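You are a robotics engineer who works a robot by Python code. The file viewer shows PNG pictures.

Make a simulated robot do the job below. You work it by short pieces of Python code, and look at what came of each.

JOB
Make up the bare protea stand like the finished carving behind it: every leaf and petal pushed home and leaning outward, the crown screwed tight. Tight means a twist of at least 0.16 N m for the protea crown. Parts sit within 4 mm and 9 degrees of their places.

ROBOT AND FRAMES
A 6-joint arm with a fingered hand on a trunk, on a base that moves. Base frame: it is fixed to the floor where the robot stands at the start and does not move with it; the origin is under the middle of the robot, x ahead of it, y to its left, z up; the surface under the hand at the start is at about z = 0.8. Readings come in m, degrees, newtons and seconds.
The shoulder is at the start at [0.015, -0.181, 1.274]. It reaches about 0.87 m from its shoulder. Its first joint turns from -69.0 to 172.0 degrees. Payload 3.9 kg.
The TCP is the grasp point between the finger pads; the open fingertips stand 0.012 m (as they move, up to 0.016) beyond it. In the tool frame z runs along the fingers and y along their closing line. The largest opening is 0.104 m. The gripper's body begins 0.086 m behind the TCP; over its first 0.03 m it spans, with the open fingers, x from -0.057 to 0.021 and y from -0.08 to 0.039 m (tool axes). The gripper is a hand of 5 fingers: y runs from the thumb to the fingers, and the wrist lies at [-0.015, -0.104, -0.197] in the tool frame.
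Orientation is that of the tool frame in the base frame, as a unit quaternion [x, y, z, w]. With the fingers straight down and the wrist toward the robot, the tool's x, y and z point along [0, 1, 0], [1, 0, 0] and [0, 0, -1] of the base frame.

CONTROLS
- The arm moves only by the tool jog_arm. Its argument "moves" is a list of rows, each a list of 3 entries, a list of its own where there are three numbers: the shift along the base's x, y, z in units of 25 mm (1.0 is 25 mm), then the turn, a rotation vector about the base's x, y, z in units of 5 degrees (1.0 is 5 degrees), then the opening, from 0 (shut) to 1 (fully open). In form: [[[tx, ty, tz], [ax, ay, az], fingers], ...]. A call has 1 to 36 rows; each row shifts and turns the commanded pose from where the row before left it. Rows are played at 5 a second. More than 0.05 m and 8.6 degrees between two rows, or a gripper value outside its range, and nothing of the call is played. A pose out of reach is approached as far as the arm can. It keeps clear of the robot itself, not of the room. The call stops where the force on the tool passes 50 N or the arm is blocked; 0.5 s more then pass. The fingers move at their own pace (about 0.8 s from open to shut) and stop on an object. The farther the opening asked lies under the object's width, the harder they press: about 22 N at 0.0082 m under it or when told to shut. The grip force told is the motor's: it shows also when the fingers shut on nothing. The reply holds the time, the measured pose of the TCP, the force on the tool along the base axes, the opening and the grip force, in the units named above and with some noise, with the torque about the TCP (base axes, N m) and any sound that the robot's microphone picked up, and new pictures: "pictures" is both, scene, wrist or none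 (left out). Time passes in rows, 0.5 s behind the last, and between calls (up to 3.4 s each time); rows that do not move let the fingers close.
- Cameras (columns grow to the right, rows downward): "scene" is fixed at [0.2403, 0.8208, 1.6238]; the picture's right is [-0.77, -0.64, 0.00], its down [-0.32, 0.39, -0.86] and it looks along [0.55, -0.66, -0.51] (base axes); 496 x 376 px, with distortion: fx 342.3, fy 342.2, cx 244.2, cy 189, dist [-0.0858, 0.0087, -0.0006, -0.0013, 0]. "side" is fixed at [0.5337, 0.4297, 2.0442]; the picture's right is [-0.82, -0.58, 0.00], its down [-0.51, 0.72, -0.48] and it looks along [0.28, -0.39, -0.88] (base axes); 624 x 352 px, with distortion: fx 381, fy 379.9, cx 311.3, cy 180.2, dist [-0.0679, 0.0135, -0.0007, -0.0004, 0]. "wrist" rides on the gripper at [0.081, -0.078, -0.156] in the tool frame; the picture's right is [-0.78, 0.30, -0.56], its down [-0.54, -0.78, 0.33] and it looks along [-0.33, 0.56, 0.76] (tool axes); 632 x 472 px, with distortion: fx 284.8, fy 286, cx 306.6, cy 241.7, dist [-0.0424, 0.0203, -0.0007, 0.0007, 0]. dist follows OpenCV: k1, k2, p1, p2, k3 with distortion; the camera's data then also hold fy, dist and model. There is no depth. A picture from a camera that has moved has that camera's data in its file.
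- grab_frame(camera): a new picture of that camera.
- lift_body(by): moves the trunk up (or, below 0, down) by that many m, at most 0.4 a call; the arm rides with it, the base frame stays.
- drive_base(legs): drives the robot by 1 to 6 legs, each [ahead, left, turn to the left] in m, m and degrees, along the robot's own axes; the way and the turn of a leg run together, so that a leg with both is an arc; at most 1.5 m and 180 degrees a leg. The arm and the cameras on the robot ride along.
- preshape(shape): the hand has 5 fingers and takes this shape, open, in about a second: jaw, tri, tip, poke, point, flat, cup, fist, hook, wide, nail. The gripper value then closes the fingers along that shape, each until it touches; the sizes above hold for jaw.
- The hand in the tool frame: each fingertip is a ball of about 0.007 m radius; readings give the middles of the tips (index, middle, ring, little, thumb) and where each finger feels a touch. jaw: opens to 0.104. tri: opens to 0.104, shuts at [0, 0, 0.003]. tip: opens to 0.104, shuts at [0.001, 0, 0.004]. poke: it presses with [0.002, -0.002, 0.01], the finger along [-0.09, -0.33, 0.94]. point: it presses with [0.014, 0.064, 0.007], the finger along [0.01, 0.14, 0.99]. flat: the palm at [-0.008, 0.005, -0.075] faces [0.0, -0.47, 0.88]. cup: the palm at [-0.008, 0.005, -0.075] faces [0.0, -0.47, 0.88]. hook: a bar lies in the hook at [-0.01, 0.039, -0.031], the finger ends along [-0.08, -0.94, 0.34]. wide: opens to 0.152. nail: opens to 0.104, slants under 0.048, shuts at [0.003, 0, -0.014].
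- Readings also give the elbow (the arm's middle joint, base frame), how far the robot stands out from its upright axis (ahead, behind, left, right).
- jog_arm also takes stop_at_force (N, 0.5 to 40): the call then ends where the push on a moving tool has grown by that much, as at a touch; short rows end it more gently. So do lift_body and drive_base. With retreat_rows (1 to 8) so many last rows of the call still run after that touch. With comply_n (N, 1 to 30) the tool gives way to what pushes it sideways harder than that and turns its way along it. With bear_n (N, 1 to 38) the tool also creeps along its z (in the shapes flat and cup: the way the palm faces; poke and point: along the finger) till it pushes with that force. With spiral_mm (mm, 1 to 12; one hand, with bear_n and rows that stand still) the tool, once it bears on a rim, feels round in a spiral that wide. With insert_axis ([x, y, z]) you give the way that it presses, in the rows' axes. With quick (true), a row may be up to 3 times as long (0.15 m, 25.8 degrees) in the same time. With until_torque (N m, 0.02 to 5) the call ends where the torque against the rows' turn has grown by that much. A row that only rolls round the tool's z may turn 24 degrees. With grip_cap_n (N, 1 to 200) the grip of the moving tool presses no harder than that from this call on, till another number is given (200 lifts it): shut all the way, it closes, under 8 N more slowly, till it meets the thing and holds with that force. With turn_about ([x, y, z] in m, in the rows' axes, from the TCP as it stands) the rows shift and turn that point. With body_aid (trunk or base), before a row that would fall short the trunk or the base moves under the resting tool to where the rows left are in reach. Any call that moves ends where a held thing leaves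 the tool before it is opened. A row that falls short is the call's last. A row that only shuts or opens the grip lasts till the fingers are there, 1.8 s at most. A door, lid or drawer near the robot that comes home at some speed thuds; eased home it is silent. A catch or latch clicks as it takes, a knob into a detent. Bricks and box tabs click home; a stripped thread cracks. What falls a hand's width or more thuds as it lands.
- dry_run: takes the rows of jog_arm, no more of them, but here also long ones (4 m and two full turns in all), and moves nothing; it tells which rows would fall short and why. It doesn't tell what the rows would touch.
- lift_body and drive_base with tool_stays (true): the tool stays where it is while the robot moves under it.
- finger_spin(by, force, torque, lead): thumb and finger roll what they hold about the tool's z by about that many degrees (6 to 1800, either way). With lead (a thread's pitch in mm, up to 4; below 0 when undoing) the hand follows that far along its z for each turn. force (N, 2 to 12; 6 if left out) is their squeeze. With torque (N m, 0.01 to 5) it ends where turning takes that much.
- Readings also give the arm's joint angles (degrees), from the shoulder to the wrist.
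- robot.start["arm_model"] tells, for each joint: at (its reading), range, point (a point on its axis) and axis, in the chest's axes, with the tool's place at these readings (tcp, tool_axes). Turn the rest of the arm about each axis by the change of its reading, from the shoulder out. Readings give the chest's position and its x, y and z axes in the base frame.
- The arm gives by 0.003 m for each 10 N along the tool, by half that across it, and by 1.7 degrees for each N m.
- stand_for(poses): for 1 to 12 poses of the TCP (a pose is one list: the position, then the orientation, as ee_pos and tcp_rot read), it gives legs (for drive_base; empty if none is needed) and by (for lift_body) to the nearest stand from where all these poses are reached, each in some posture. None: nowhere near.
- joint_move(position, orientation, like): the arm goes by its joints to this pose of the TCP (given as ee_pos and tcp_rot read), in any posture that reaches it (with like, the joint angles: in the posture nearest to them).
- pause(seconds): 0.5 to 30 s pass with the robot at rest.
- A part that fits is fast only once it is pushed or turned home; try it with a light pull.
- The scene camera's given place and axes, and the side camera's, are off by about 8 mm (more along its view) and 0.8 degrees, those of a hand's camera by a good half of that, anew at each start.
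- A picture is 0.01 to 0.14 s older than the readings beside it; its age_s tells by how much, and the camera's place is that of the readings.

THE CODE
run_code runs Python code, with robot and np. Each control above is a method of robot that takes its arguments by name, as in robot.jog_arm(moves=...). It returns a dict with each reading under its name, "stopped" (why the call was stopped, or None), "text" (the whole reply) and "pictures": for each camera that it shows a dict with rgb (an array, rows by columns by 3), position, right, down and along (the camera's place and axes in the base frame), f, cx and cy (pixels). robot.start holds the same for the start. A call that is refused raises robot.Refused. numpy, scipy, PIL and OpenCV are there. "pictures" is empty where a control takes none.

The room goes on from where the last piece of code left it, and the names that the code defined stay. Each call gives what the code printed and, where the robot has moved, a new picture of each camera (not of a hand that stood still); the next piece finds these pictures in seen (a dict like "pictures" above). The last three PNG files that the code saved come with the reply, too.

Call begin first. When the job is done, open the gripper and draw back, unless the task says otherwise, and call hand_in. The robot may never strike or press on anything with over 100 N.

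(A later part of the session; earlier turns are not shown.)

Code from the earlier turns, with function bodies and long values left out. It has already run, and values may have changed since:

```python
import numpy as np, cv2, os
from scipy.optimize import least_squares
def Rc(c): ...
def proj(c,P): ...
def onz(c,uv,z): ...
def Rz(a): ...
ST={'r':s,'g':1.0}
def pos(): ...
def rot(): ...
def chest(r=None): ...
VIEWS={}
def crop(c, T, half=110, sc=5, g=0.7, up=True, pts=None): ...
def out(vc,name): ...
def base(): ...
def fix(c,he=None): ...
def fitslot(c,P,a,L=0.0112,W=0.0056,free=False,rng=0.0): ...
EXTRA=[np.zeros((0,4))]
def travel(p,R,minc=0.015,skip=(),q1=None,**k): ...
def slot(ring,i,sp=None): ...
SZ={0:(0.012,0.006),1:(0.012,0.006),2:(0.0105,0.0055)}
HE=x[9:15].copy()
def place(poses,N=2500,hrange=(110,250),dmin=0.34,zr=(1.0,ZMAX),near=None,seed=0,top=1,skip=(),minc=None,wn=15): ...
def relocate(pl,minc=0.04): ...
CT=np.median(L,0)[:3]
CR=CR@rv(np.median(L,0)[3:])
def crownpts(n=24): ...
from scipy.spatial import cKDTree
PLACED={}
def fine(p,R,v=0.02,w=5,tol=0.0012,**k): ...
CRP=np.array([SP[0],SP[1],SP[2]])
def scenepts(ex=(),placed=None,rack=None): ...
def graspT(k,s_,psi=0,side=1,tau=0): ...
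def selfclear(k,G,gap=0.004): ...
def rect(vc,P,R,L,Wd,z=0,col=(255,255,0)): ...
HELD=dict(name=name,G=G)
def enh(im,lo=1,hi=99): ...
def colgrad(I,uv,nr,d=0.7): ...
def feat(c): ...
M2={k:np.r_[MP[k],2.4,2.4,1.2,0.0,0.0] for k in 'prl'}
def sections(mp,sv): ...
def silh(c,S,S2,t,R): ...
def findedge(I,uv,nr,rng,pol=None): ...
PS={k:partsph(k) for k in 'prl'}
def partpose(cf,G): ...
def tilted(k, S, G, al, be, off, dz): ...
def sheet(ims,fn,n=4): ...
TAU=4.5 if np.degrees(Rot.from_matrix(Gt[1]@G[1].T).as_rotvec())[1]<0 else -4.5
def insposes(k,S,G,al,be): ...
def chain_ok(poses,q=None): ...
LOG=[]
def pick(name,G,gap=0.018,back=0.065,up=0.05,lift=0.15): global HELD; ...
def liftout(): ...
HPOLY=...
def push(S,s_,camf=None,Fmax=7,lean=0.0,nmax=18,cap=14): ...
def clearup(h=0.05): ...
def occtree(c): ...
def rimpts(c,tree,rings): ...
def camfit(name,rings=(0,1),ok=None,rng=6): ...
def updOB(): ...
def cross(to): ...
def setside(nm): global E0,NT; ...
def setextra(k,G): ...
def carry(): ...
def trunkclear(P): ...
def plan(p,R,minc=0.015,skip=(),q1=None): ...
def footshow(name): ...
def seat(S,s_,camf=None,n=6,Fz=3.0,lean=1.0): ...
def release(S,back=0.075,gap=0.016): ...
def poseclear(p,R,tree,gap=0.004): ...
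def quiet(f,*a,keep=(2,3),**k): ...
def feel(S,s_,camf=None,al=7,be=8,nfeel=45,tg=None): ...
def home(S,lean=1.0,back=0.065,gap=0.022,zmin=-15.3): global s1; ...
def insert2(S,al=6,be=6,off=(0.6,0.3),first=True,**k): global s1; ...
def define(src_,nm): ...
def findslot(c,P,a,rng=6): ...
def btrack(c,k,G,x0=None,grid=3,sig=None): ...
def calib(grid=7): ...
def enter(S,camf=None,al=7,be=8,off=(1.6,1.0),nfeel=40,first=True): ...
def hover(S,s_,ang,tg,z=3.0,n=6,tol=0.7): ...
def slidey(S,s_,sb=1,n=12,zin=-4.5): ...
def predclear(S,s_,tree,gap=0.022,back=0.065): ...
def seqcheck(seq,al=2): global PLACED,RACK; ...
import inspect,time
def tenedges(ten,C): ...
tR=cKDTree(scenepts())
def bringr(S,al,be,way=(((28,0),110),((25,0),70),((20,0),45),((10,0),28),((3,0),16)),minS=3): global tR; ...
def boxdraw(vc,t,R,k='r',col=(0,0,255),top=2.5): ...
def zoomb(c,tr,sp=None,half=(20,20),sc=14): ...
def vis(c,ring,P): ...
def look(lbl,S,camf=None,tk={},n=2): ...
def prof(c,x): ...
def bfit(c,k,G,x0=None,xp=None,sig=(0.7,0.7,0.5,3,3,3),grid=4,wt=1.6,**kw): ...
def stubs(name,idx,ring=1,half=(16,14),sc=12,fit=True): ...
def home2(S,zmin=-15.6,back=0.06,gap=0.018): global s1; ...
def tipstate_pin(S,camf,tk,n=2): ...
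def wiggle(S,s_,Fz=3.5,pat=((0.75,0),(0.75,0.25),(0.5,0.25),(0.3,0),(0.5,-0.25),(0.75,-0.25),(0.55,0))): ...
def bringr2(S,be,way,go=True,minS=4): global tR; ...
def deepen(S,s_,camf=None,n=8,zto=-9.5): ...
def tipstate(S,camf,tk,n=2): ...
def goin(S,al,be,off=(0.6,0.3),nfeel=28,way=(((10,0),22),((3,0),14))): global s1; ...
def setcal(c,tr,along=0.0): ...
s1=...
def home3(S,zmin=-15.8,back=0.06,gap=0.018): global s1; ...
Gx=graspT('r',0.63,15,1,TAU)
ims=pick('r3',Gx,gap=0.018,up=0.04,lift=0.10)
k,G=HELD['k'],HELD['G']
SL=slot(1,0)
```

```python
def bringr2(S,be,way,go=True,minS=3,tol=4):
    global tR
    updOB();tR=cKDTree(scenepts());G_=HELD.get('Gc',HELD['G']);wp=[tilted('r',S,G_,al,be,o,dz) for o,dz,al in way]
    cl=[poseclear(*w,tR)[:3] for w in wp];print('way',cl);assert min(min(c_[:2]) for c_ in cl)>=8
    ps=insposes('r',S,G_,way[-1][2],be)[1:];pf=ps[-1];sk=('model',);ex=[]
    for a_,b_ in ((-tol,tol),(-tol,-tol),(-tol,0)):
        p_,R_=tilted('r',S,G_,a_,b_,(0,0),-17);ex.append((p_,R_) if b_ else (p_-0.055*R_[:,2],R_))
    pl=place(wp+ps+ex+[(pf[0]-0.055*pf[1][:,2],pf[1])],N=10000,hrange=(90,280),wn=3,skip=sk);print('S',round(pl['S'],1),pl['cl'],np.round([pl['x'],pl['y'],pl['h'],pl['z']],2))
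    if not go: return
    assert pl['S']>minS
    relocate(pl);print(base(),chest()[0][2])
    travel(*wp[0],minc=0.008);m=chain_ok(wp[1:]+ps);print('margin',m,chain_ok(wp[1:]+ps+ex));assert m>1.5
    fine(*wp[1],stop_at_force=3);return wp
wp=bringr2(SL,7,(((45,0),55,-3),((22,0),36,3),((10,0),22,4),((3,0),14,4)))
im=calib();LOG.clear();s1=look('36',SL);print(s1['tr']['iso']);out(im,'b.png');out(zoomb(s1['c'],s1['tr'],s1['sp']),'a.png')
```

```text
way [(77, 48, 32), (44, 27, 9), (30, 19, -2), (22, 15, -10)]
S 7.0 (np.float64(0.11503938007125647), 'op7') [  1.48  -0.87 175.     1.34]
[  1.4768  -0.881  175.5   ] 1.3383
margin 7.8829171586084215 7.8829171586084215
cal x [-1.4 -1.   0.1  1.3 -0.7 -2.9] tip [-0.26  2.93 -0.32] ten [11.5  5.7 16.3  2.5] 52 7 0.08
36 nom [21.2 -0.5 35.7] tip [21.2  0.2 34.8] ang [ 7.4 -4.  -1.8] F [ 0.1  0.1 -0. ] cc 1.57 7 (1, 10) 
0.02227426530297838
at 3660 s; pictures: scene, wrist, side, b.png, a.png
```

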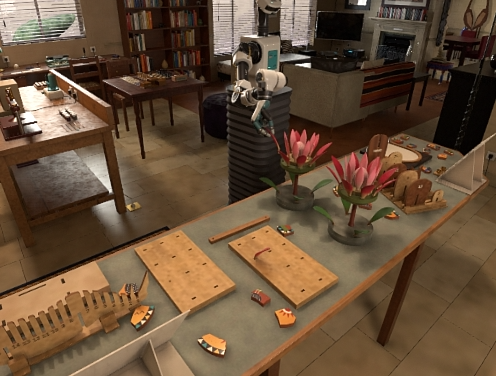

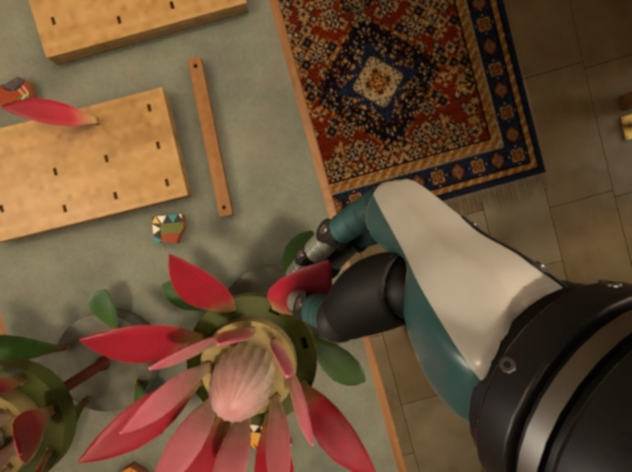

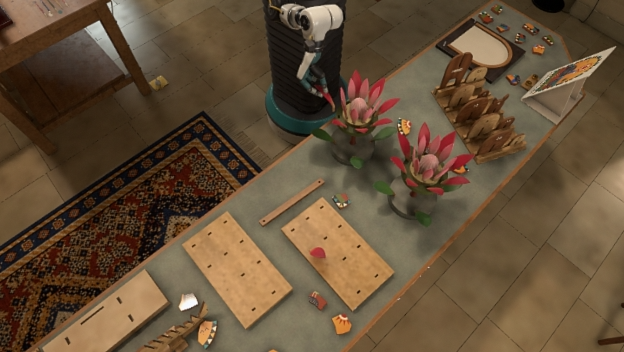

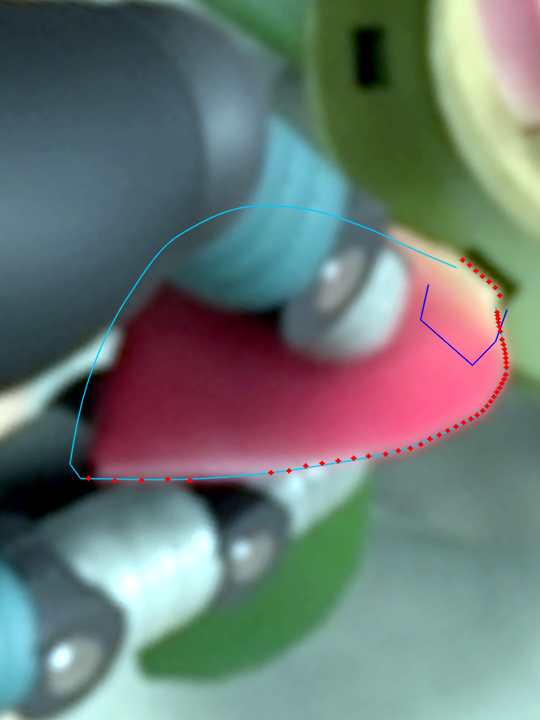

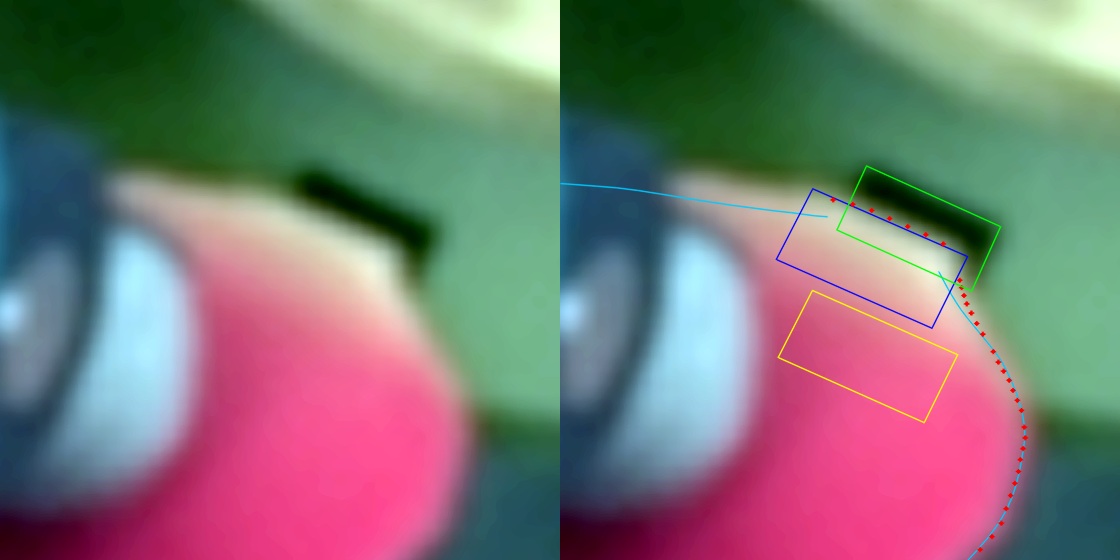

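```python
goin(SL,5,7,off=(0.6,0.4),nfeel=20)
```

```text
14 nom [ 1.9 -1.1 15.6] tip [ 2.  -1.9 14.5] ang [ 7.2 -6.4  0.9] F [ 0.2 -0.2 -0.2] cc 1.69 7 (1, 10) 
hover nom [ 0.5  1.4 10.3] tip [0.5 2.8 9.6] ang [ 8.  -6.2 -1. ] F [-0.2  0.1 -0.2] cc 1.57 6 (1, 10) 
hover nom [-0.8 -0.1  7.6] tip [-0.9  1.6  7.1] ang [ 8.1 -6.1 -1.2] F [-0.3  0.  -0.2] cc 1.63 7 (1, 10) 
hover nom [ 1.5 -1.6  4.1] tip [ 1.1 -0.2  3.6] ang [ 7.7 -6.  -1.8] F [-0.1 -0.2 -0.5] cc 1.66 7 (1, 11) 
feel nom [ 1.5 -1.8  4. ] tip [ 1.1 -0.3  3.5] ang [ 7.7 -5.9 -1.8] F [-0.2 -0.3 -0.3] cc 1.63 7 (1, 11) 
feel nom [ 0.4 -0.7  3.8] tip [0.3 1.  3.3] ang [ 8.3 -6.1 -1.4] F [-0.2 -0.1  0.1] cc 1.63 7 (1, 9) 
feel nom [ 0.3 -0.9  3.6] tip [0.3 0.9 3.1] ang [ 8.4 -6.1 -1.3] F [-0.   0.1 -0. ] cc 1.63 7 (1, 9) 
feel nom [ 0.5 -1.1  2.9] tip [0.4 0.7 2.4] ang [ 8.2 -6.1 -1.3] F [ 0.1 -0.  -0.3] cc 1.66 7 (1, 11) 
feel nom [ 1.4 -1.3  1.6] tip [1.1 0.3 1.1] ang [ 8.  -5.9 -1.7] F [-0.3 -0.1 -0.3] cc 1.63 7 (1, 11) 
feel nom [ 1.4 -1.3  1.6] tip [1.  0.2 1.2] ang [ 8.  -5.9 -1.7] F [ 0.2  0.  -0. ] cc 1.63 7 (1, 11) 
feel nom [ 0.3 -1.6 -0. ] tip [ 0.3  0.1 -0.6] ang [ 8.1 -6.1 -1.5] F [ 0.  -0.3  0.1] cc 1.63 7 (1, 11) 
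feel nom [ 1.3 -1.6  0.3] tip [ 1.4 -0.  -0.4] ang [ 8.  -6.3 -1.2] F [0.1 0.1 0. ] cc 1.63 7 (1, 11) 
feel nom [ 0.1 -0.9 -1. ] tip [ 0.5  0.8 -1.8] ang [ 8.3 -6.6 -1. ] F [-0.  -0.2  0.2] cc 1.63 7 (1, 11) 
feel nom [ 0.2 -0.9 -1. ] tip [ 0.5  0.7 -1.8] ang [ 8.2 -6.6 -1.2] F [-0.   0.3  0.1] cc 1.63 7 (1, 11) 
feel nom [ 0.  -2.  -2.5] tip [ 0.7  0.6 -3.1] ang [ 8.6 -6.5 -2. ] F [-0.1  0.2 -0.2] cc 1.6 7 (1, 11) 
feel nom [ 0.4 -2.  -4. ] tip [ 0.9  0.7 -4.5] ang [ 8.8 -6.4 -1.8] F [0.1 0.1 0.3] cc 1.57 7 (1, 11) 
deep nom [-0.2 -0.7 -4.1] tip [ 1.   0.7 -5.4] ang [ 5.5 -4.4 -1.7] F [ 0.1  0.1 -0. ] cc 1.66 7 (1, 11) 
deep nom [-0.4 -1.  -5.5] tip [ 0.4  0.5 -6.7] ang [ 2.9 -1.6 -1.6] F [ 0.   0.3 -0.3] cc 1.66 7 (1, 11) 
deep nom [-0.1 -1.7 -6.9] tip [ 0.5  0.4 -8. ] ang [ 1.4 -0.3 -1.6] F [-0.1  0.4 -0. ] cc 1.66 7 (1, 9) 
deep nom [ 0.2 -2.2 -7.3] tip [ 0.3  0.3 -8.1] ang [ 0.9 -0.2 -1.4] F [-0.1  0.1  0.2] cc 1.66 7 (1, 10) 
deep nom [ 0.6 -2.1 -8.4] tip [ 0.5  0.4 -9.2] ang [ 1.3 -0.  -0.8] F [0.4 0.1 0.4] cc 1.66 7 (1, 11) 
deep nom [  0.8  -1.9 -10.1] tip [  0.5   0.3 -10.9] ang [ 0.5 -0.1 -0.3] F [-0.1  0.2  0.1] cc 1.63 7 (1, 11) 
True
at 3691 s; pictures: scene, wrist, side, a.png
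```

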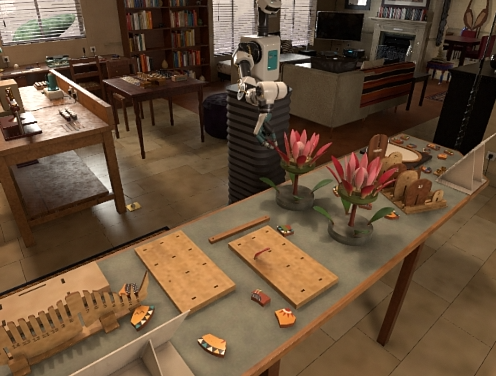

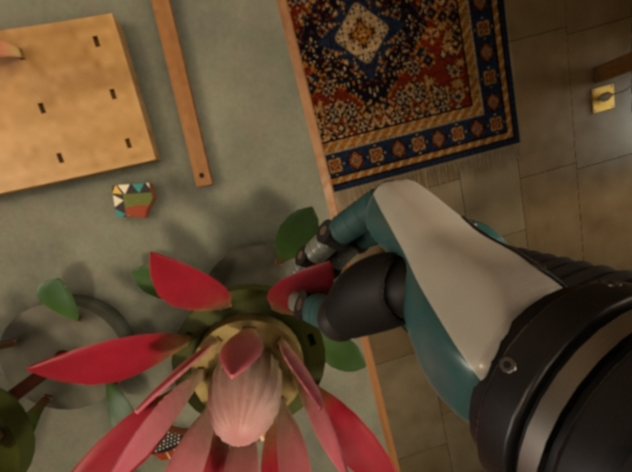

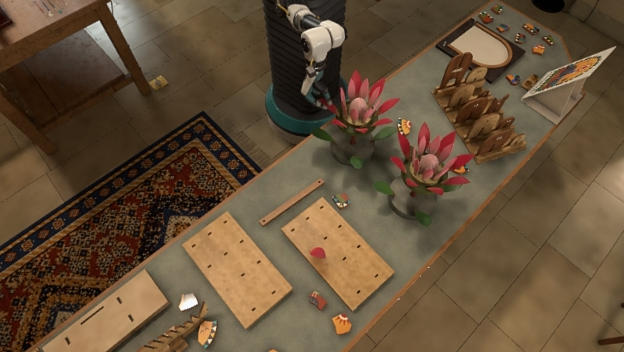

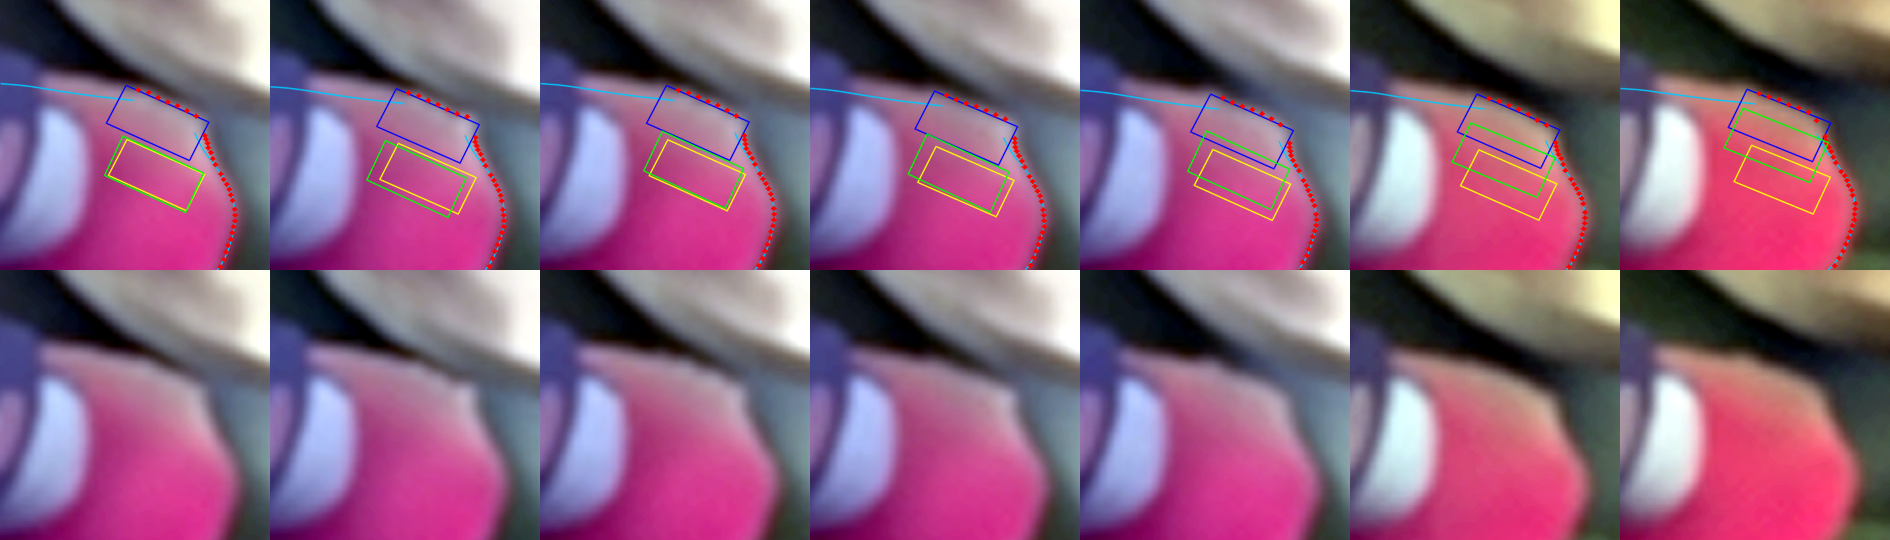

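```python
p_,R_=pos(),rot();pe=p_+Rz(SL[1])@[-0.003,0,-0.009];m=chain_ok([(pe,R_),(pe-0.06*R_[:,2],R_)]);print(m);assert m>1
home3(SL)
```

```text
5.876574317745636
[33, 28, 44, 61]
... 3 more
push nom [  0.2  -0.9 -16.4] tip [  0.    0.9 -17.1] ang [0.8 0.2 0.6] F [ 0.9 -0.1  2.3] cc 1.63 7 (1, 13) 
push nom [  0.1  -0.9 -16.7] tip [ -0.    1.  -17.4] ang [0.9 0.1 0.8] F [ 1.2 -0.   3.6] cc 1.66 7 (1, 13) 
seat nom [ -0.6  -1.  -16.2] tip [ -0.1   0.7 -17.2] ang [ 0.7 -0.4  0.4] F [2.1 0.2 3.6] cc 1.66 7 (1, 13) 
seat nom [ -0.5  -1.3 -16.3] tip [ -0.    1.  -17.3] ang [ 0.8 -0.2  0.2] F [1.5 0.  2.6] cc 1.66 7 (1, 13) 
seat nom [ -1.5  -0.8 -16.4] tip [ -0.2   0.6 -17.8] ang [ 0.5 -0.7  0.6] F [ 1.9 -0.7  3.4] cc 1.66 7 (1, 12) 
seat nom [ -1.5  -0.8 -16.3] tip [ -0.1   0.8 -17.8] ang [ 0.5 -0.8  0.4] F [ 2.1 -0.5  3.1] cc 1.66 7 (1, 12) 
wig nom [ -1.4  -1.8 -16.9] tip [ -0.3   0.8 -18.2] ang [ 1.1 -0.6  0.1] F [2.5 0.1 4.5] cc 1.66 7 (1, 12) 
wig nom [ -1.3  -2.6 -16.2] tip [ -0.1   0.6 -17.8] ang [ 1.3 -1.2 -0.6] F [1.7 0.7 3.1] cc 1.63 7 (1, 12) 
wig nom [ -1.1  -2.4 -16.4] tip [ -0.2   0.6 -17.9] ang [ 1.2 -0.9 -0.4] F [1.9 0.4 3.8] cc 1.63 7 (1, 12) 
wig nom [ -1.   -2.4 -16.2] tip [ -0.1   0.7 -17.7] ang [ 1.1 -1.  -0.4] F [1.4 0.4 3.1] cc 1.63 7 (1, 12) 
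wig nom [ -1.2  -1.5 -16.3] tip [ -0.2   0.9 -17.8] ang [ 0.9 -1.  -0.2] F [1.5 0.3 2.9] cc 1.63 7 (1, 13) 
wig nom [ -1.8  -0.9 -16.3] tip [ -0.3   0.7 -18.1] ang [ 0.7 -1.3  0.6] F [2.3 0.1 4.4] cc 1.63 6 (1, 12) 
wig nom [ -1.7  -0.8 -16.1] tip [ -0.3   0.5 -17.7] ang [ 0.2 -1.  -0.1] F [ 1.8 -0.1  3.2] cc 1.63 7 (1, 12)
at 3712 s; pictures: scene, wrist, side, a.png, b.png
```

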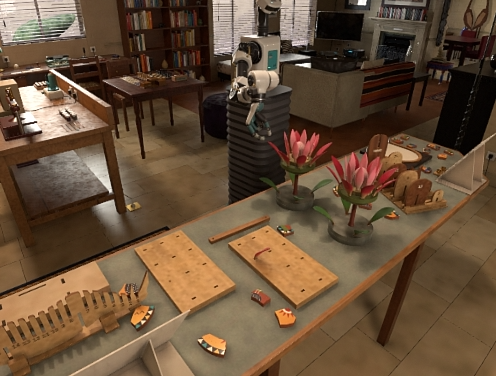

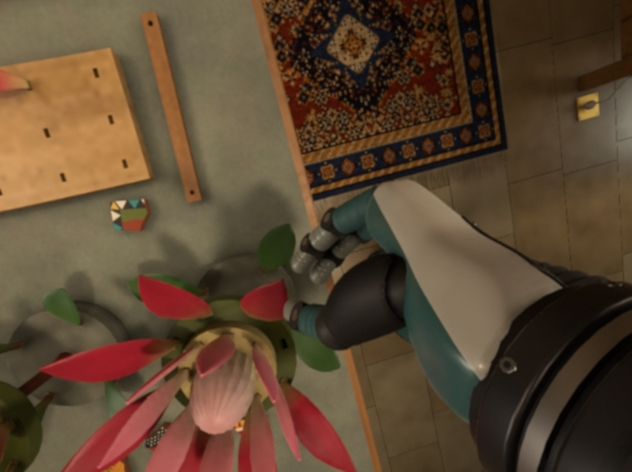

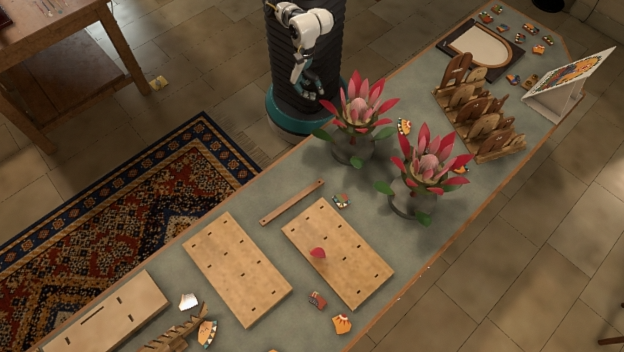

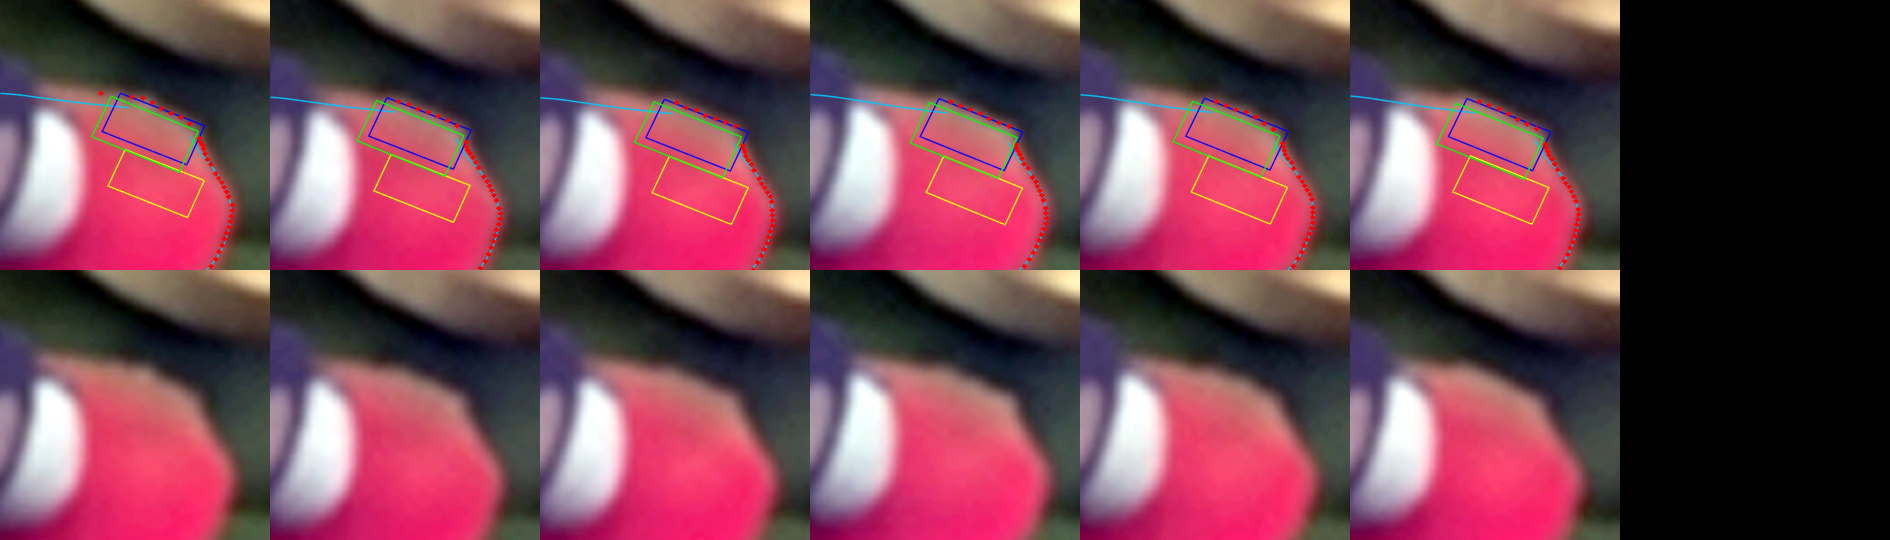

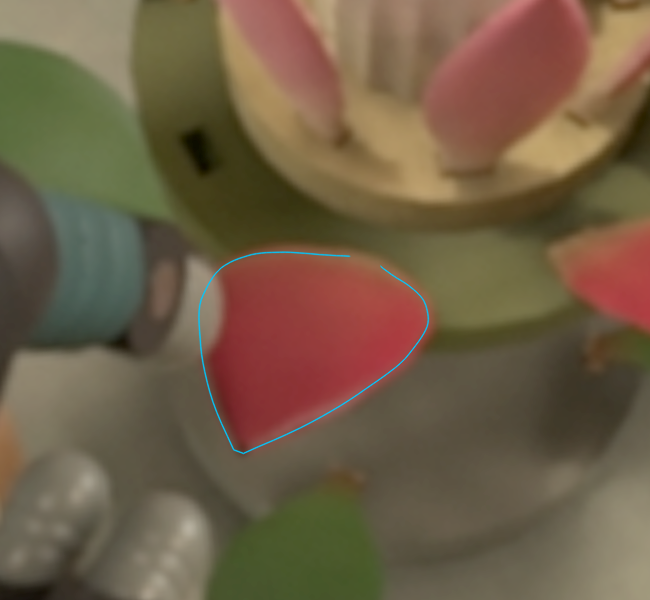

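```python
print(clearup(0.05));updOB()
TREES={}
def pettrees():
    key=tuple(sorted(PLACED))
    if TREES.get('key')!=key:
        pts={n:PS[n[0]]@Rz(a).T+P for n,(P,a) in PLACED.items()};cr=crownpts(36)+CRP
        TREES.clear();TREES['key']=key
        for n in PLACED: TREES[n]=cKDTree(np.vstack([cr]+[v for m,v in pts.items() if m!=n]))
    return TREES
SVP=np.linspace(0.12,0.93,18)
def petpts(c):
    T_=pettrees();C=c['position'];X=[];N=[];ID=[];held=None
    if len(EXTRA[0]):
        P,Rp=partpose(c,HELD.get('Gc',HELD['G']));held=cKDTree(PS[HELD['k']]@Rp.T+P)
    for n,(P,a) in PLACED.items():
        if n[0]=='l': continue
        x,uv,nr,wd,j=silh(c,sections(M2[n[0]],SVP),sections(M2[n[0]],SVP+0.004),P,Rz(a));d=C-x;d/=np.linalg.norm(d,axis=1,keepdims=True);L=x[:,None]+np.arange(0.0,0.15,0.004)[None,:,None]*d[:,None]
        ok=T_[n].query(L.reshape(-1,3))[0].reshape(len(x),-1).min(1)>0.0045
        if held is not None: ok&=held.query(L.reshape(-1,3))[0].reshape(len(x),-1).min(1)>0.009
        ok&=np.array([10<u[0]<622 and 10<u[1]<462 and cv2.pointPolygonTest(HPOLY,(float(u[0]),float(u[1])),True)<-6 for u in uv])
        X.append(x[ok]);N.append(nr[ok]);ID+=[(n,i) for i in np.nonzero(ok)[0]]
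    return np.vstack(X),np.vstack(N),ID
def petfit(name,offs=None,x0=None,slots=(),sigp=0.0012):
    c0=VIEWS[name];I=c0['rgb'].astype(float);R=Rc(c0);xp=np.r_[R.T@(np.array(c0['r']['ee_pos'])+R@CR.T@CT-c0['position'])*0.6,0,0,0];x=xp.copy() if x0 is None else x0.copy();c=fix(c0,HE+x)
    X,nr,ID=petpts(c);Xr,nrr=rimpts(c,occtree(c),(0,1));o=np.array([offs.get(i,np.nan) for i in ID]) if offs else np.zeros(len(ID));k_=~np.isnan(o);X,nr,o=X[k_],nr[k_],o[k_];ID=[i for i,q in zip(ID,k_) if q]
    w=np.r_[np.full(len(X),1/0.5 if offs else 1/1.2),np.full(len(Xr),1/0.6)];X=np.vstack([X,Xr]);nr=np.vstack([nr,nrr]);o=np.r_[o,np.zeros(len(Xr))]
    if x0 is None:
        F=feat(c);g=np.arange(-5,5.1,1.0);_,a0,b0=max((np.minimum(colgrad(F,proj(c,X+[a/1000,b/1000,0])+o[:,None]*nr,nr,0.9),0.3).sum()-0.1*np.hypot(a,b),a,b) for a in g for b in g);x[:3]-=R.T@np.array([a0,b0,0])/1000
    for rng in (2.0,1.5,1.2):
        c=fix(c0,HE+x);tg,gm=findedge(I,proj(c,X)+o[:,None]*nr,nr,rng);ok=gm>0.06;sl=[]
        for r_,i in slots:
            Q,an=slot(r_,i);xx,scv=fitslot(c,Q,an,*SZ[r_],rng=1.2)
            if scv>3.5 and np.abs(xx).max()<2.0: sl.append((Q,proj(c,Q+np.r_[xx,0]/1000)[0]))
        def f(z):
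            cc=fix(c0,HE+z);return np.r_[((((proj(cc,X)-tg)*nr).sum(1)+o)*w)[ok],np.concatenate([np.zeros(0)]+[np.tile((proj(cc,Q)[0]-uv)/0.2,4) for Q,uv in sl]),(z[:3]-xp[:3])/sigp,z[3:]/0.002]
        x=least_squares(f,x,x_scale=0.001,loss='cauchy',f_scale=1.5).x
    cf=fix(c0,HE+x);e=((tg-proj(cf,X))*nr).sum(1);cf.update(x=x,n=int(ok.sum()),ns=len(sl),res=np.median(np.abs((e-o)[ok])),offs={i:v for i,v,q in zip(ID,e,ok) if q and abs(v)<2.0});return cf
t0=time.time();ref=petfit('chk',slots=[(1,7)]);print(time.time()-t0,ref['n'],ref['ns'],ref['res'],np.round(ref['x']*1000,1))
for nm in ('chk','i1','cal'):
    a=camfit(nm)[0];Q,an=slot(1,7);o_=[]
    for b in (fix(VIEWS[nm]),petfit(nm),petfit(nm,ref['offs']),a):
        xx,scv=fitslot(b,Q,an,0.012,0.006,rng=4);o_.append((np.round(xx,2).tolist(),b.get('n'),round(float(b.get('res',0)),2)))
    print(nm,o_)
```

```text
(np.float64(0.0194718338548684), 'or3')
0.8281004428863525 333 1 0.3066004235855104 [-0.   2.6 -1.   0.1 -1.1  1.4]
chk [([2.09, 2.37], None, 0.0), ([0.27, -0.3], 333, 0.28), ([0.13, -0.13], 333, 0.01), ([0.22, -0.06], None, 0.0)]
i1 [([0.27, -1.08], None, 0.0), ([0.24, -0.52], 272, 0.31), ([0.26, -0.25], 243, 0.16), ([0.36, -0.44], None, 0.0)]
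cal [([1.56, 0.37], None, 0.0), ([0.25, -0.22], 344, 0.24), ([0.14, -0.1], 290, 0.2), ([0.24, -0.09], None, 0.0)]
at 3713 s; pictures: scene, wrist, side
```

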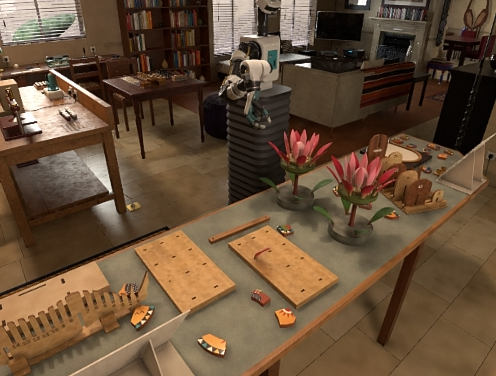

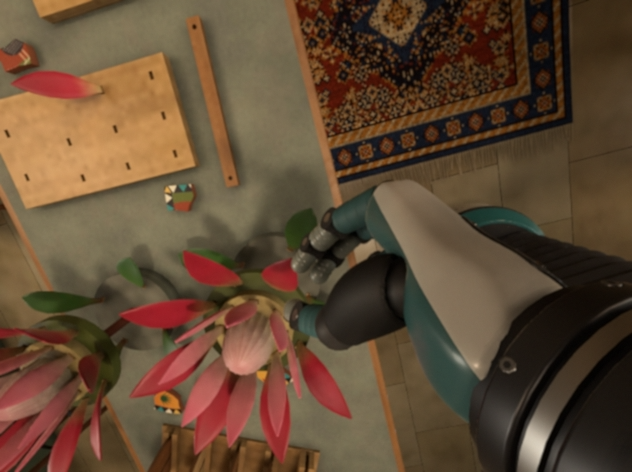

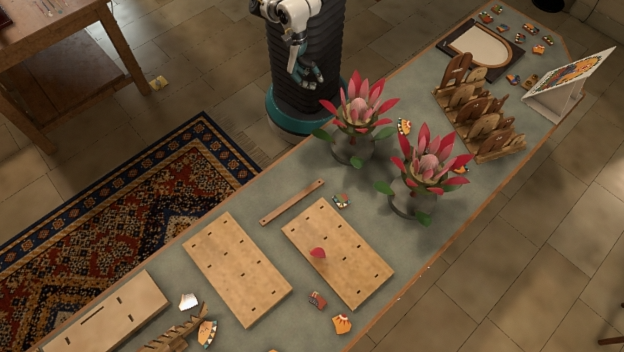

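```python
def camf_stand(name):
    cf=petfit(name,HELD.get('offs'));HELD['nf']=(cf['n'],round(float(cf['res']),2));return cf
H0=HELD;SL=slot(1,7);setside('far')
for s_,ps_ in ((0.67,-15),(0.70,-20),(0.72,-25)):
    g_=graspT('r',s_,ps_,1,TAU);HELD=dict(k='r',G=g_,name='r5');setextra('r',g_);print(s_,ps_,round(selfclear('r',g_)*1000))
    bringr2(SL,-7,(((45,0),45,-3),((22,0),32,3),((10,0),22,4),((3,0),14,4)),go=False)
HELD=H0;EXTRA[0]=np.zeros((0,4))
cross('near')
```

```text
0.67 -15 6
way [(79, 50, 27), (47, 28, 9), (33, 19, -2), (26, 15, -10)]
S 5.8 (np.float64(0.12399030468743882), 'op7') [  1.61   0.07 241.62   1.34]
0.7 -20 6
way [(82, 50, 27), (49, 28, 9), (35, 19, -2), (28, 15, -10)]
S 7.7 (np.float64(0.12615488331775165), 'op7') [  1.77  -0.11 246.26   1.34]
0.72 -25 7
way [(84, 50, 27), (51, 28, 9), (37, 19, -2), (29, 15, -10)]
S 11.7 (np.float64(0.1267842907274687), 'op7') [  1.65   0.13 265.38   1.34]
near [ 0.0266 -0.0933 -9.9   ]
at 3752 s; pictures: scene, wrist, side
```

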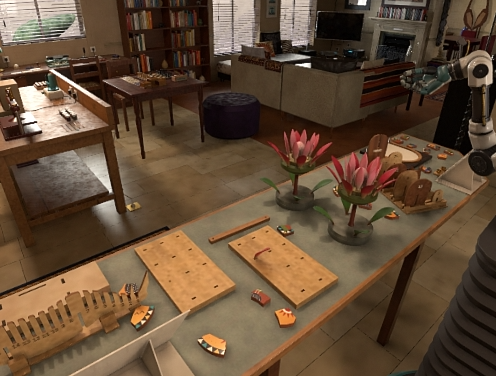

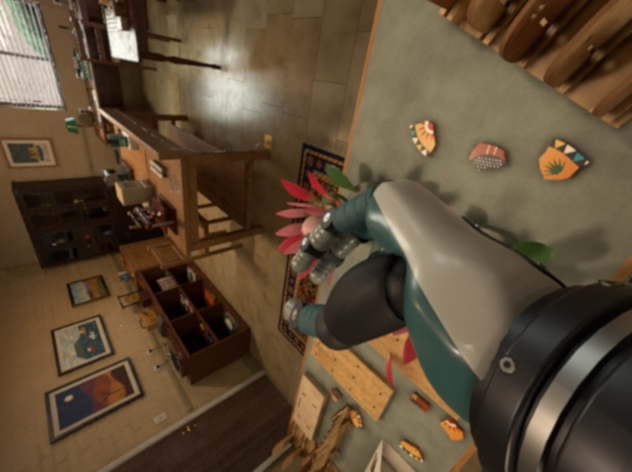

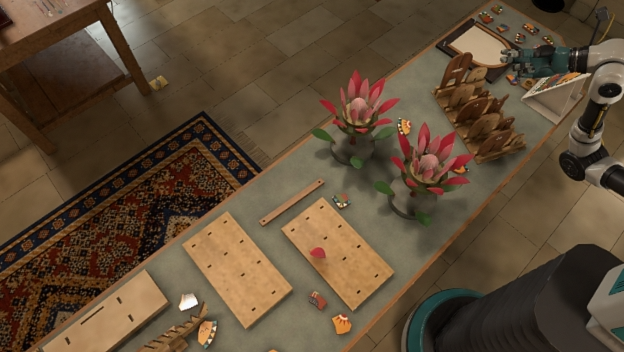

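```python
cs=seen['side']
try:
    for nm,uv in (('leg',(147,94)),('socket',(160,83)),('leg2',(52,150)),('tabletop corner',(112,3))): print(nm,np.round(onz(cs,uv,0.0 if nm!='tabletop corner' else 0.85),2))
except Exception as e: print('ERR',e)
setside('near');updOB()
Gx=graspT('r',0.71,-23,1,TAU)
ims=pick('r5',Gx,gap=0.018,up=0.04,lift=0.12);out(np.hstack(ims),'a.png')
```

```text
leg [ 2.54 -0.38  0.  ]
socket [ 2.54 -0.51  0.  ]
leg2 [2.71 0.32 0.  ]
tabletop corner [ 2.31 -0.36  0.85]
base [ 0.0232 -0.0822 49.5   ] 1.339 S 16.3
pre 0.2 x [ 0.7 -0.4  0.  -0.1  0.1 -1.1] tip [0.02 1.01 0.2 ] ten [11.5  5.7 16.3  2.5] 50 0 0.12
at x [-1.5  1.6 -0.  -0.1  0.2  0. ] tip [-1.81  1.47  0.15] ten [11.5  5.7 16.3  2.5] 38 0 0.19
grip 8.0 [ 0.03 -0.03  0.79] [[0.0083, 0.0023, 0.0037], [-0.008, 0.002, 0.0038], None, None, [-0.0006, -0.0038, 0.0036]]
out [[0.0085, 0.0029, 0.0047], [-0.0083, 0.0016, 0.0041], None, None, [0.0006, -0.0018, 0.0041]]
lifted x [-0.5 -0.1  0.1  0.2  0.1 -1.3] tip [-0.67  1.2   0.16] ten [11.5  5.7 16.3  2.5] 38 0 0.12
at 3787 s; pictures: scene, wrist, side, a.png
```

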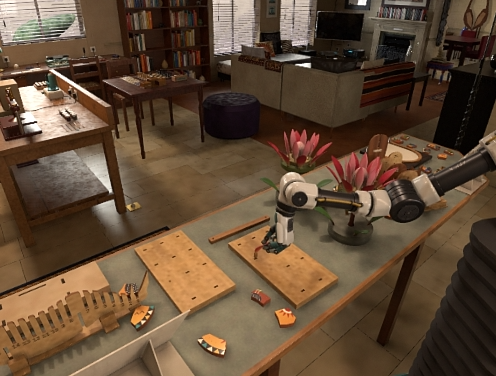

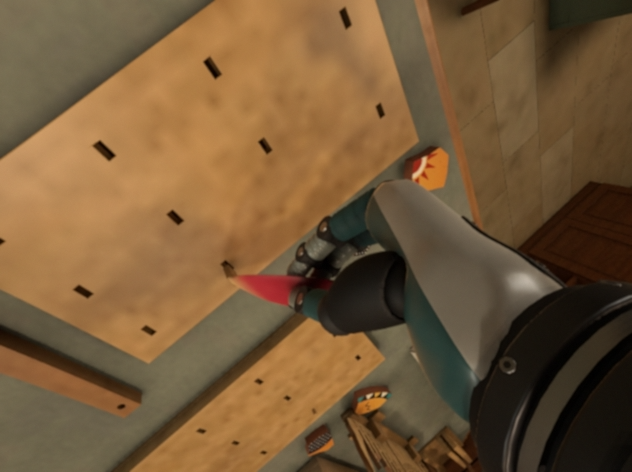

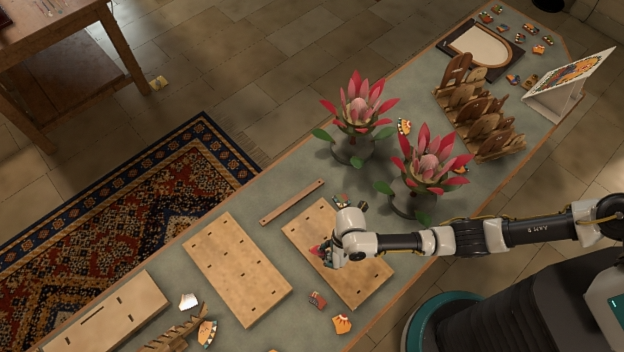

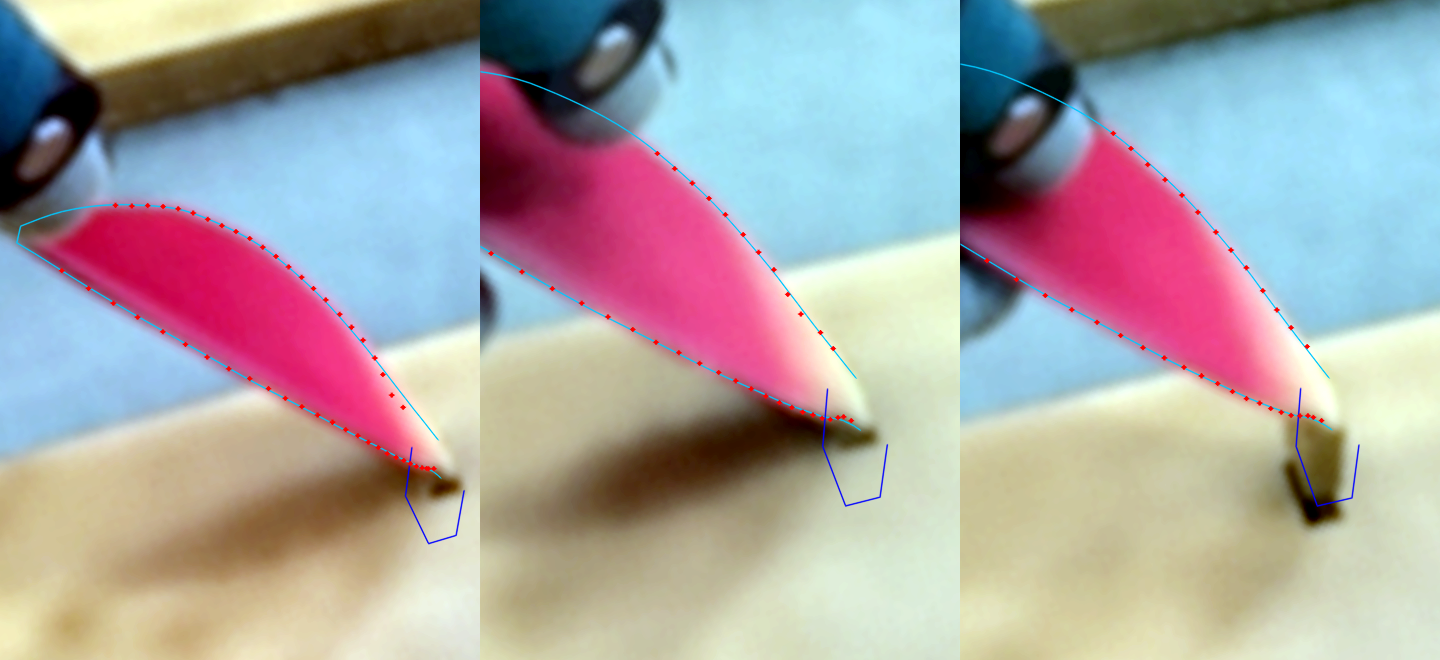

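```python
liftout();updOB();cross('far');print(ST['r'].get('touch'));assert sum(t is not None for t in ST['r']['touch'])>=3
SL=slot(1,7);wp=bringr2(SL,-7,(((45,0),45,-3),((22,0),32,3),((10,0),22,4),((3,0),14,4)))
im=calib();ref=petfit('cal',slots=[(1,7)]);print(ref['n'],ref['ns'],ref['res'],np.round(ref['x']*1000,1));HELD['offs']=ref['offs']
LOG.clear();s1=look('32',SL);vc=crop(s1['cf'],SL[0]+[0,0,0.004],(22,22),12);vc['rgb']=enh(vc['rgb']);rect(vc,SL[0],Rz(SL[1]),0.012,0.006,col=(0,255,0));out(vc['rgb'],'a.png');out(im,'b.png')
```

```text
up [[0.0075, 0.003, 0.0044], [-0.0082, 0.0026, 0.0031], None, None, [0.0002, -0.0027, 0.0041]]
far [  1.3712  -1.1005 173.3   ]
[[0.0075, 0.0031, 0.0047], [-0.0086, 0.0014, 0.0031], None, None, [-0.0005, -0.0031, 0.0045]]
way [(83, 50, 27), (50, 28, 9), (36, 19, -2), (29, 15, -10)]
S 10.3 (np.float64(0.1262787054365014), 'op7') [  1.69   0.02 257.31   1.34]
[   1.6783    0.0492 -102.1   ] 1.3445
margin 15.920740656945995 9.253750200373318
cal x [-2.7  0.2 -0.2 -2.6 -7.  -0.2] tip [ 8.19 -3.66 -5.3 ] ten [11.5  5.7 16.3  2.5] 42 17 0.19
343 1 0.33076117271018846 [ 1.1  1.3  0.6  0.2 -2.5  1. ]
32 nom [31.4 -3.3 27.7] tip [31.4 -3.5 27.8] ang [ -8.9 -10.1   0.1] F [ 0.1 -0.3 -0.1] cc 1.45  (343, 0.06)
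at 3855 s; pictures: scene, wrist, side, a.png, b.png
```

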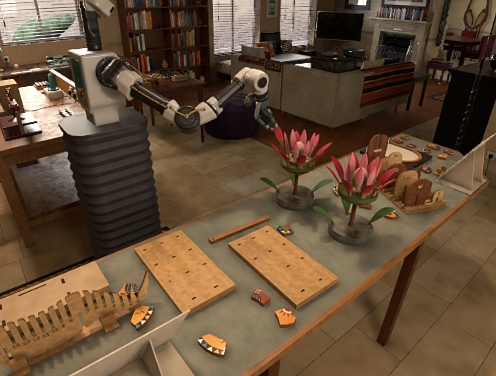

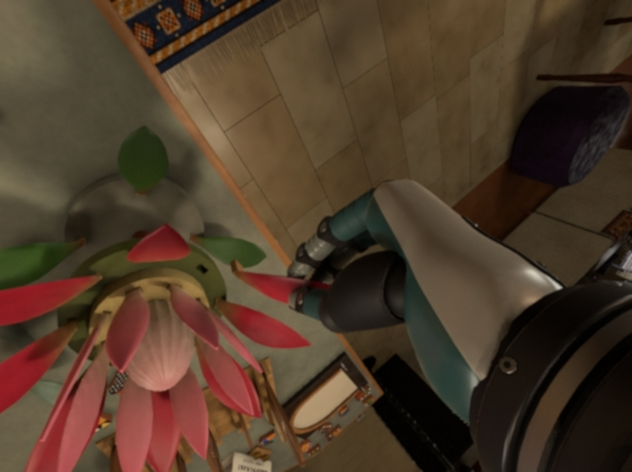

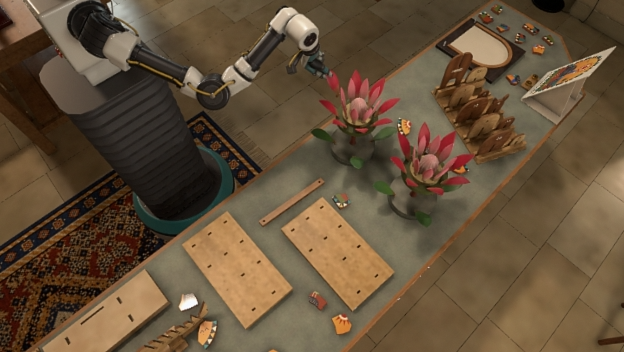

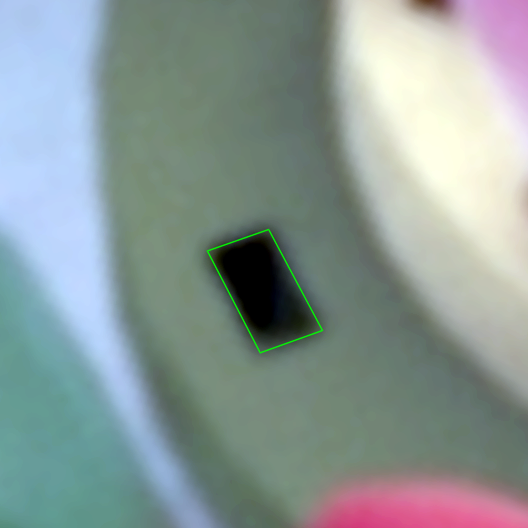

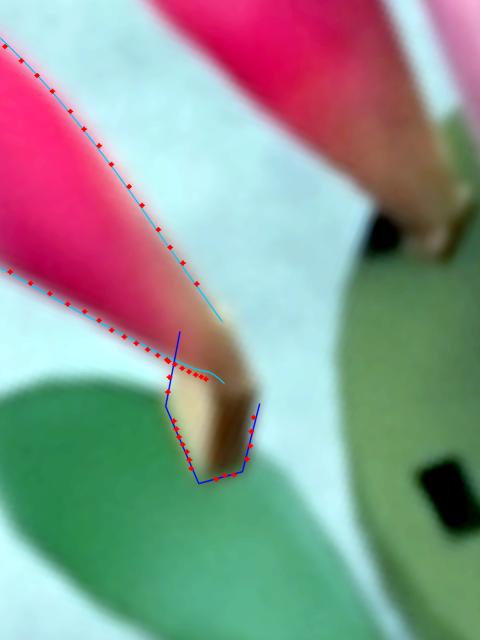

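```python
Gc=HELD['Gc'];pf=tilted('r',SL,Gc,0,0,(0,0),-17);seq_=[tilted('r',SL,Gc,5,-6,(10,0),22),tilted('r',SL,Gc,5,-6,(0.6,0),0),pf,(pf[0]-0.06*pf[1][:,2],pf[1])]
m=chain_ok(seq_);print(m,[poseclear(*w,tR)[:2] for w in seq_[:3]]);assert m>2
goin(SL,5,-6,off=(0.7,0.0),nfeel=14)
```

```text
6.176469603682875 [(38, 19), (28, 10), (39, 1)]
14 nom [ 1.8  0.6 14.2] tip [ 1.5  0.4 14.4] ang [-5.8 -4.7 -0.1] F [ 0.1  0.4 -0.9] cc 1.26  (298, 0.11) 
hover nom [2.2 1.  9. ] tip [1.9 0.8 9.2] ang [-5.8 -4.7 -0.1] F [ 0.3  0.1 -0.1] cc 1.35  (301, 0.1) 
hover nom [0.7 1.2 8. ] tip [0.4 1.1 8.1] ang [-5.8 -4.7 -0.1] F [0.1 0.  0. ] cc 1.34  (303, 0.13) 
... 2 more
hover nom [ 1.5 -0.6  2.9] tip [ 1.3 -0.7  3. ] ang [-5.8 -4.7 -0.1] F [ 0.1 -0.2 -0. ] cc 1.35  (298, 0.1) 
hover nom [1.  0.1 2.7] tip [ 0.7 -0.   2.9] ang [-5.8 -4.7 -0.1] F [ 0.1  0.4 -0.2] cc 1.35  (310, 0.12) 
feel nom [ 0.6 -0.6  1.7] tip [ 0.3 -0.7  1.8] ang [-5.8 -4.7 -0.1] F [ 0.   0.2 -0. ] cc 1.34  (307, 0.11) 
feel nom [ 0.6 -0.3  0.6] tip [-0.2 -0.5  1. ] ang [-5.8 -4.3 -0.1] F [-0.1 -0.4 -0.1] cc 1.33  (308, 0.12) 
feel nom [ 1.9  0.2 -0.7] tip [ 0.7  0.  -0.1] ang [-5.9 -4.1 -0.1] F [-0.3 -0.1 -0.1] cc 1.34  (304, 0.13) 
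feel nom [ 1.8  0.4 -1.8] tip [ 0.7  0.1 -1.2] ang [-5.9 -4.1 -0. ] F [-0.  -0.1 -0.3] cc 1.34  (305, 0.15) 
feel nom [ 1.9  0.4 -1.8] tip [ 0.6 -0.  -1.1] ang [-6. -4.  0.] F [ 0.3 -0.  -0.1] cc 1.36  (304, 0.15) 
feel nom [ 1.8  0.4 -1.8] tip [ 0.6 -0.1 -1.2] ang [-6. -4.  0.] F [ 0.  -0.1 -0.2] cc 1.35  (304, 0.16) 
feel nom [ 1.7  0.7 -3. ] tip [ 0.5  0.1 -2.3] ang [-6.1 -4.   0. ] F [-0.1  0.   0.2] cc 1.35  (300, 0.15) 
feel nom [ 1.2  0.2 -4.1] tip [ 0.1 -0.2 -3.5] ang [-6.  -4.2 -0. ] F [ 0.1 -0.1 -0.2] cc 1.35  (303, 0.16) 
feel nom [ 1.9  0.5 -5.6] tip [ 0.6 -0.1 -4.9] ang [-6.1 -4.   0. ] F [-0.2  0.  -0. ] cc 1.36  (291, 0.15) 
deep nom [ 1.7  0.2 -6.4] tip [ 0.6 -0.  -5.8] ang [-3.5 -1.9 -0. ] F [-0.  -0.1  0.3] cc 1.37  (279, 0.19) 
deep nom [ 2.5  0.8 -7.5] tip [ 0.6  0.1 -6.4] ang [-1.  -0.3  0.1] F [-0.3  0.  -0.2] cc 1.38  (274, 0.23) 
deep nom [ 2.4  0.8 -9.1] tip [ 0.3 -0.1 -7.9] ang [-0.4 -0.1  0.2] F [0.1 0.1 0.2] cc 1.37  (273, 0.24) 
deep nom [  1.7   0.5 -10.2] tip [ 0.3 -0.2 -9.4] ang [-0.3 -0.6  0.1] F [-0.3  0.   0.3] cc 1.35  (269, 0.23) 
deep nom [  1.7   0.5 -10.1] tip [ 0.3 -0.3 -9.3] ang [-0.3 -0.6  0.1] F [ 0.  -0.  -0.1] cc 1.35  (267, 0.23) 
deep nom [  1.8   0.8 -11.3] tip [  0.2  -0.2 -10.4] ang [-0.4 -0.4  0.2] F [-0.1  0.2 -0. ] cc 1.31  (265, 0.22) 
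True
at 3885 s; pictures: scene, wrist, side, a.png
```

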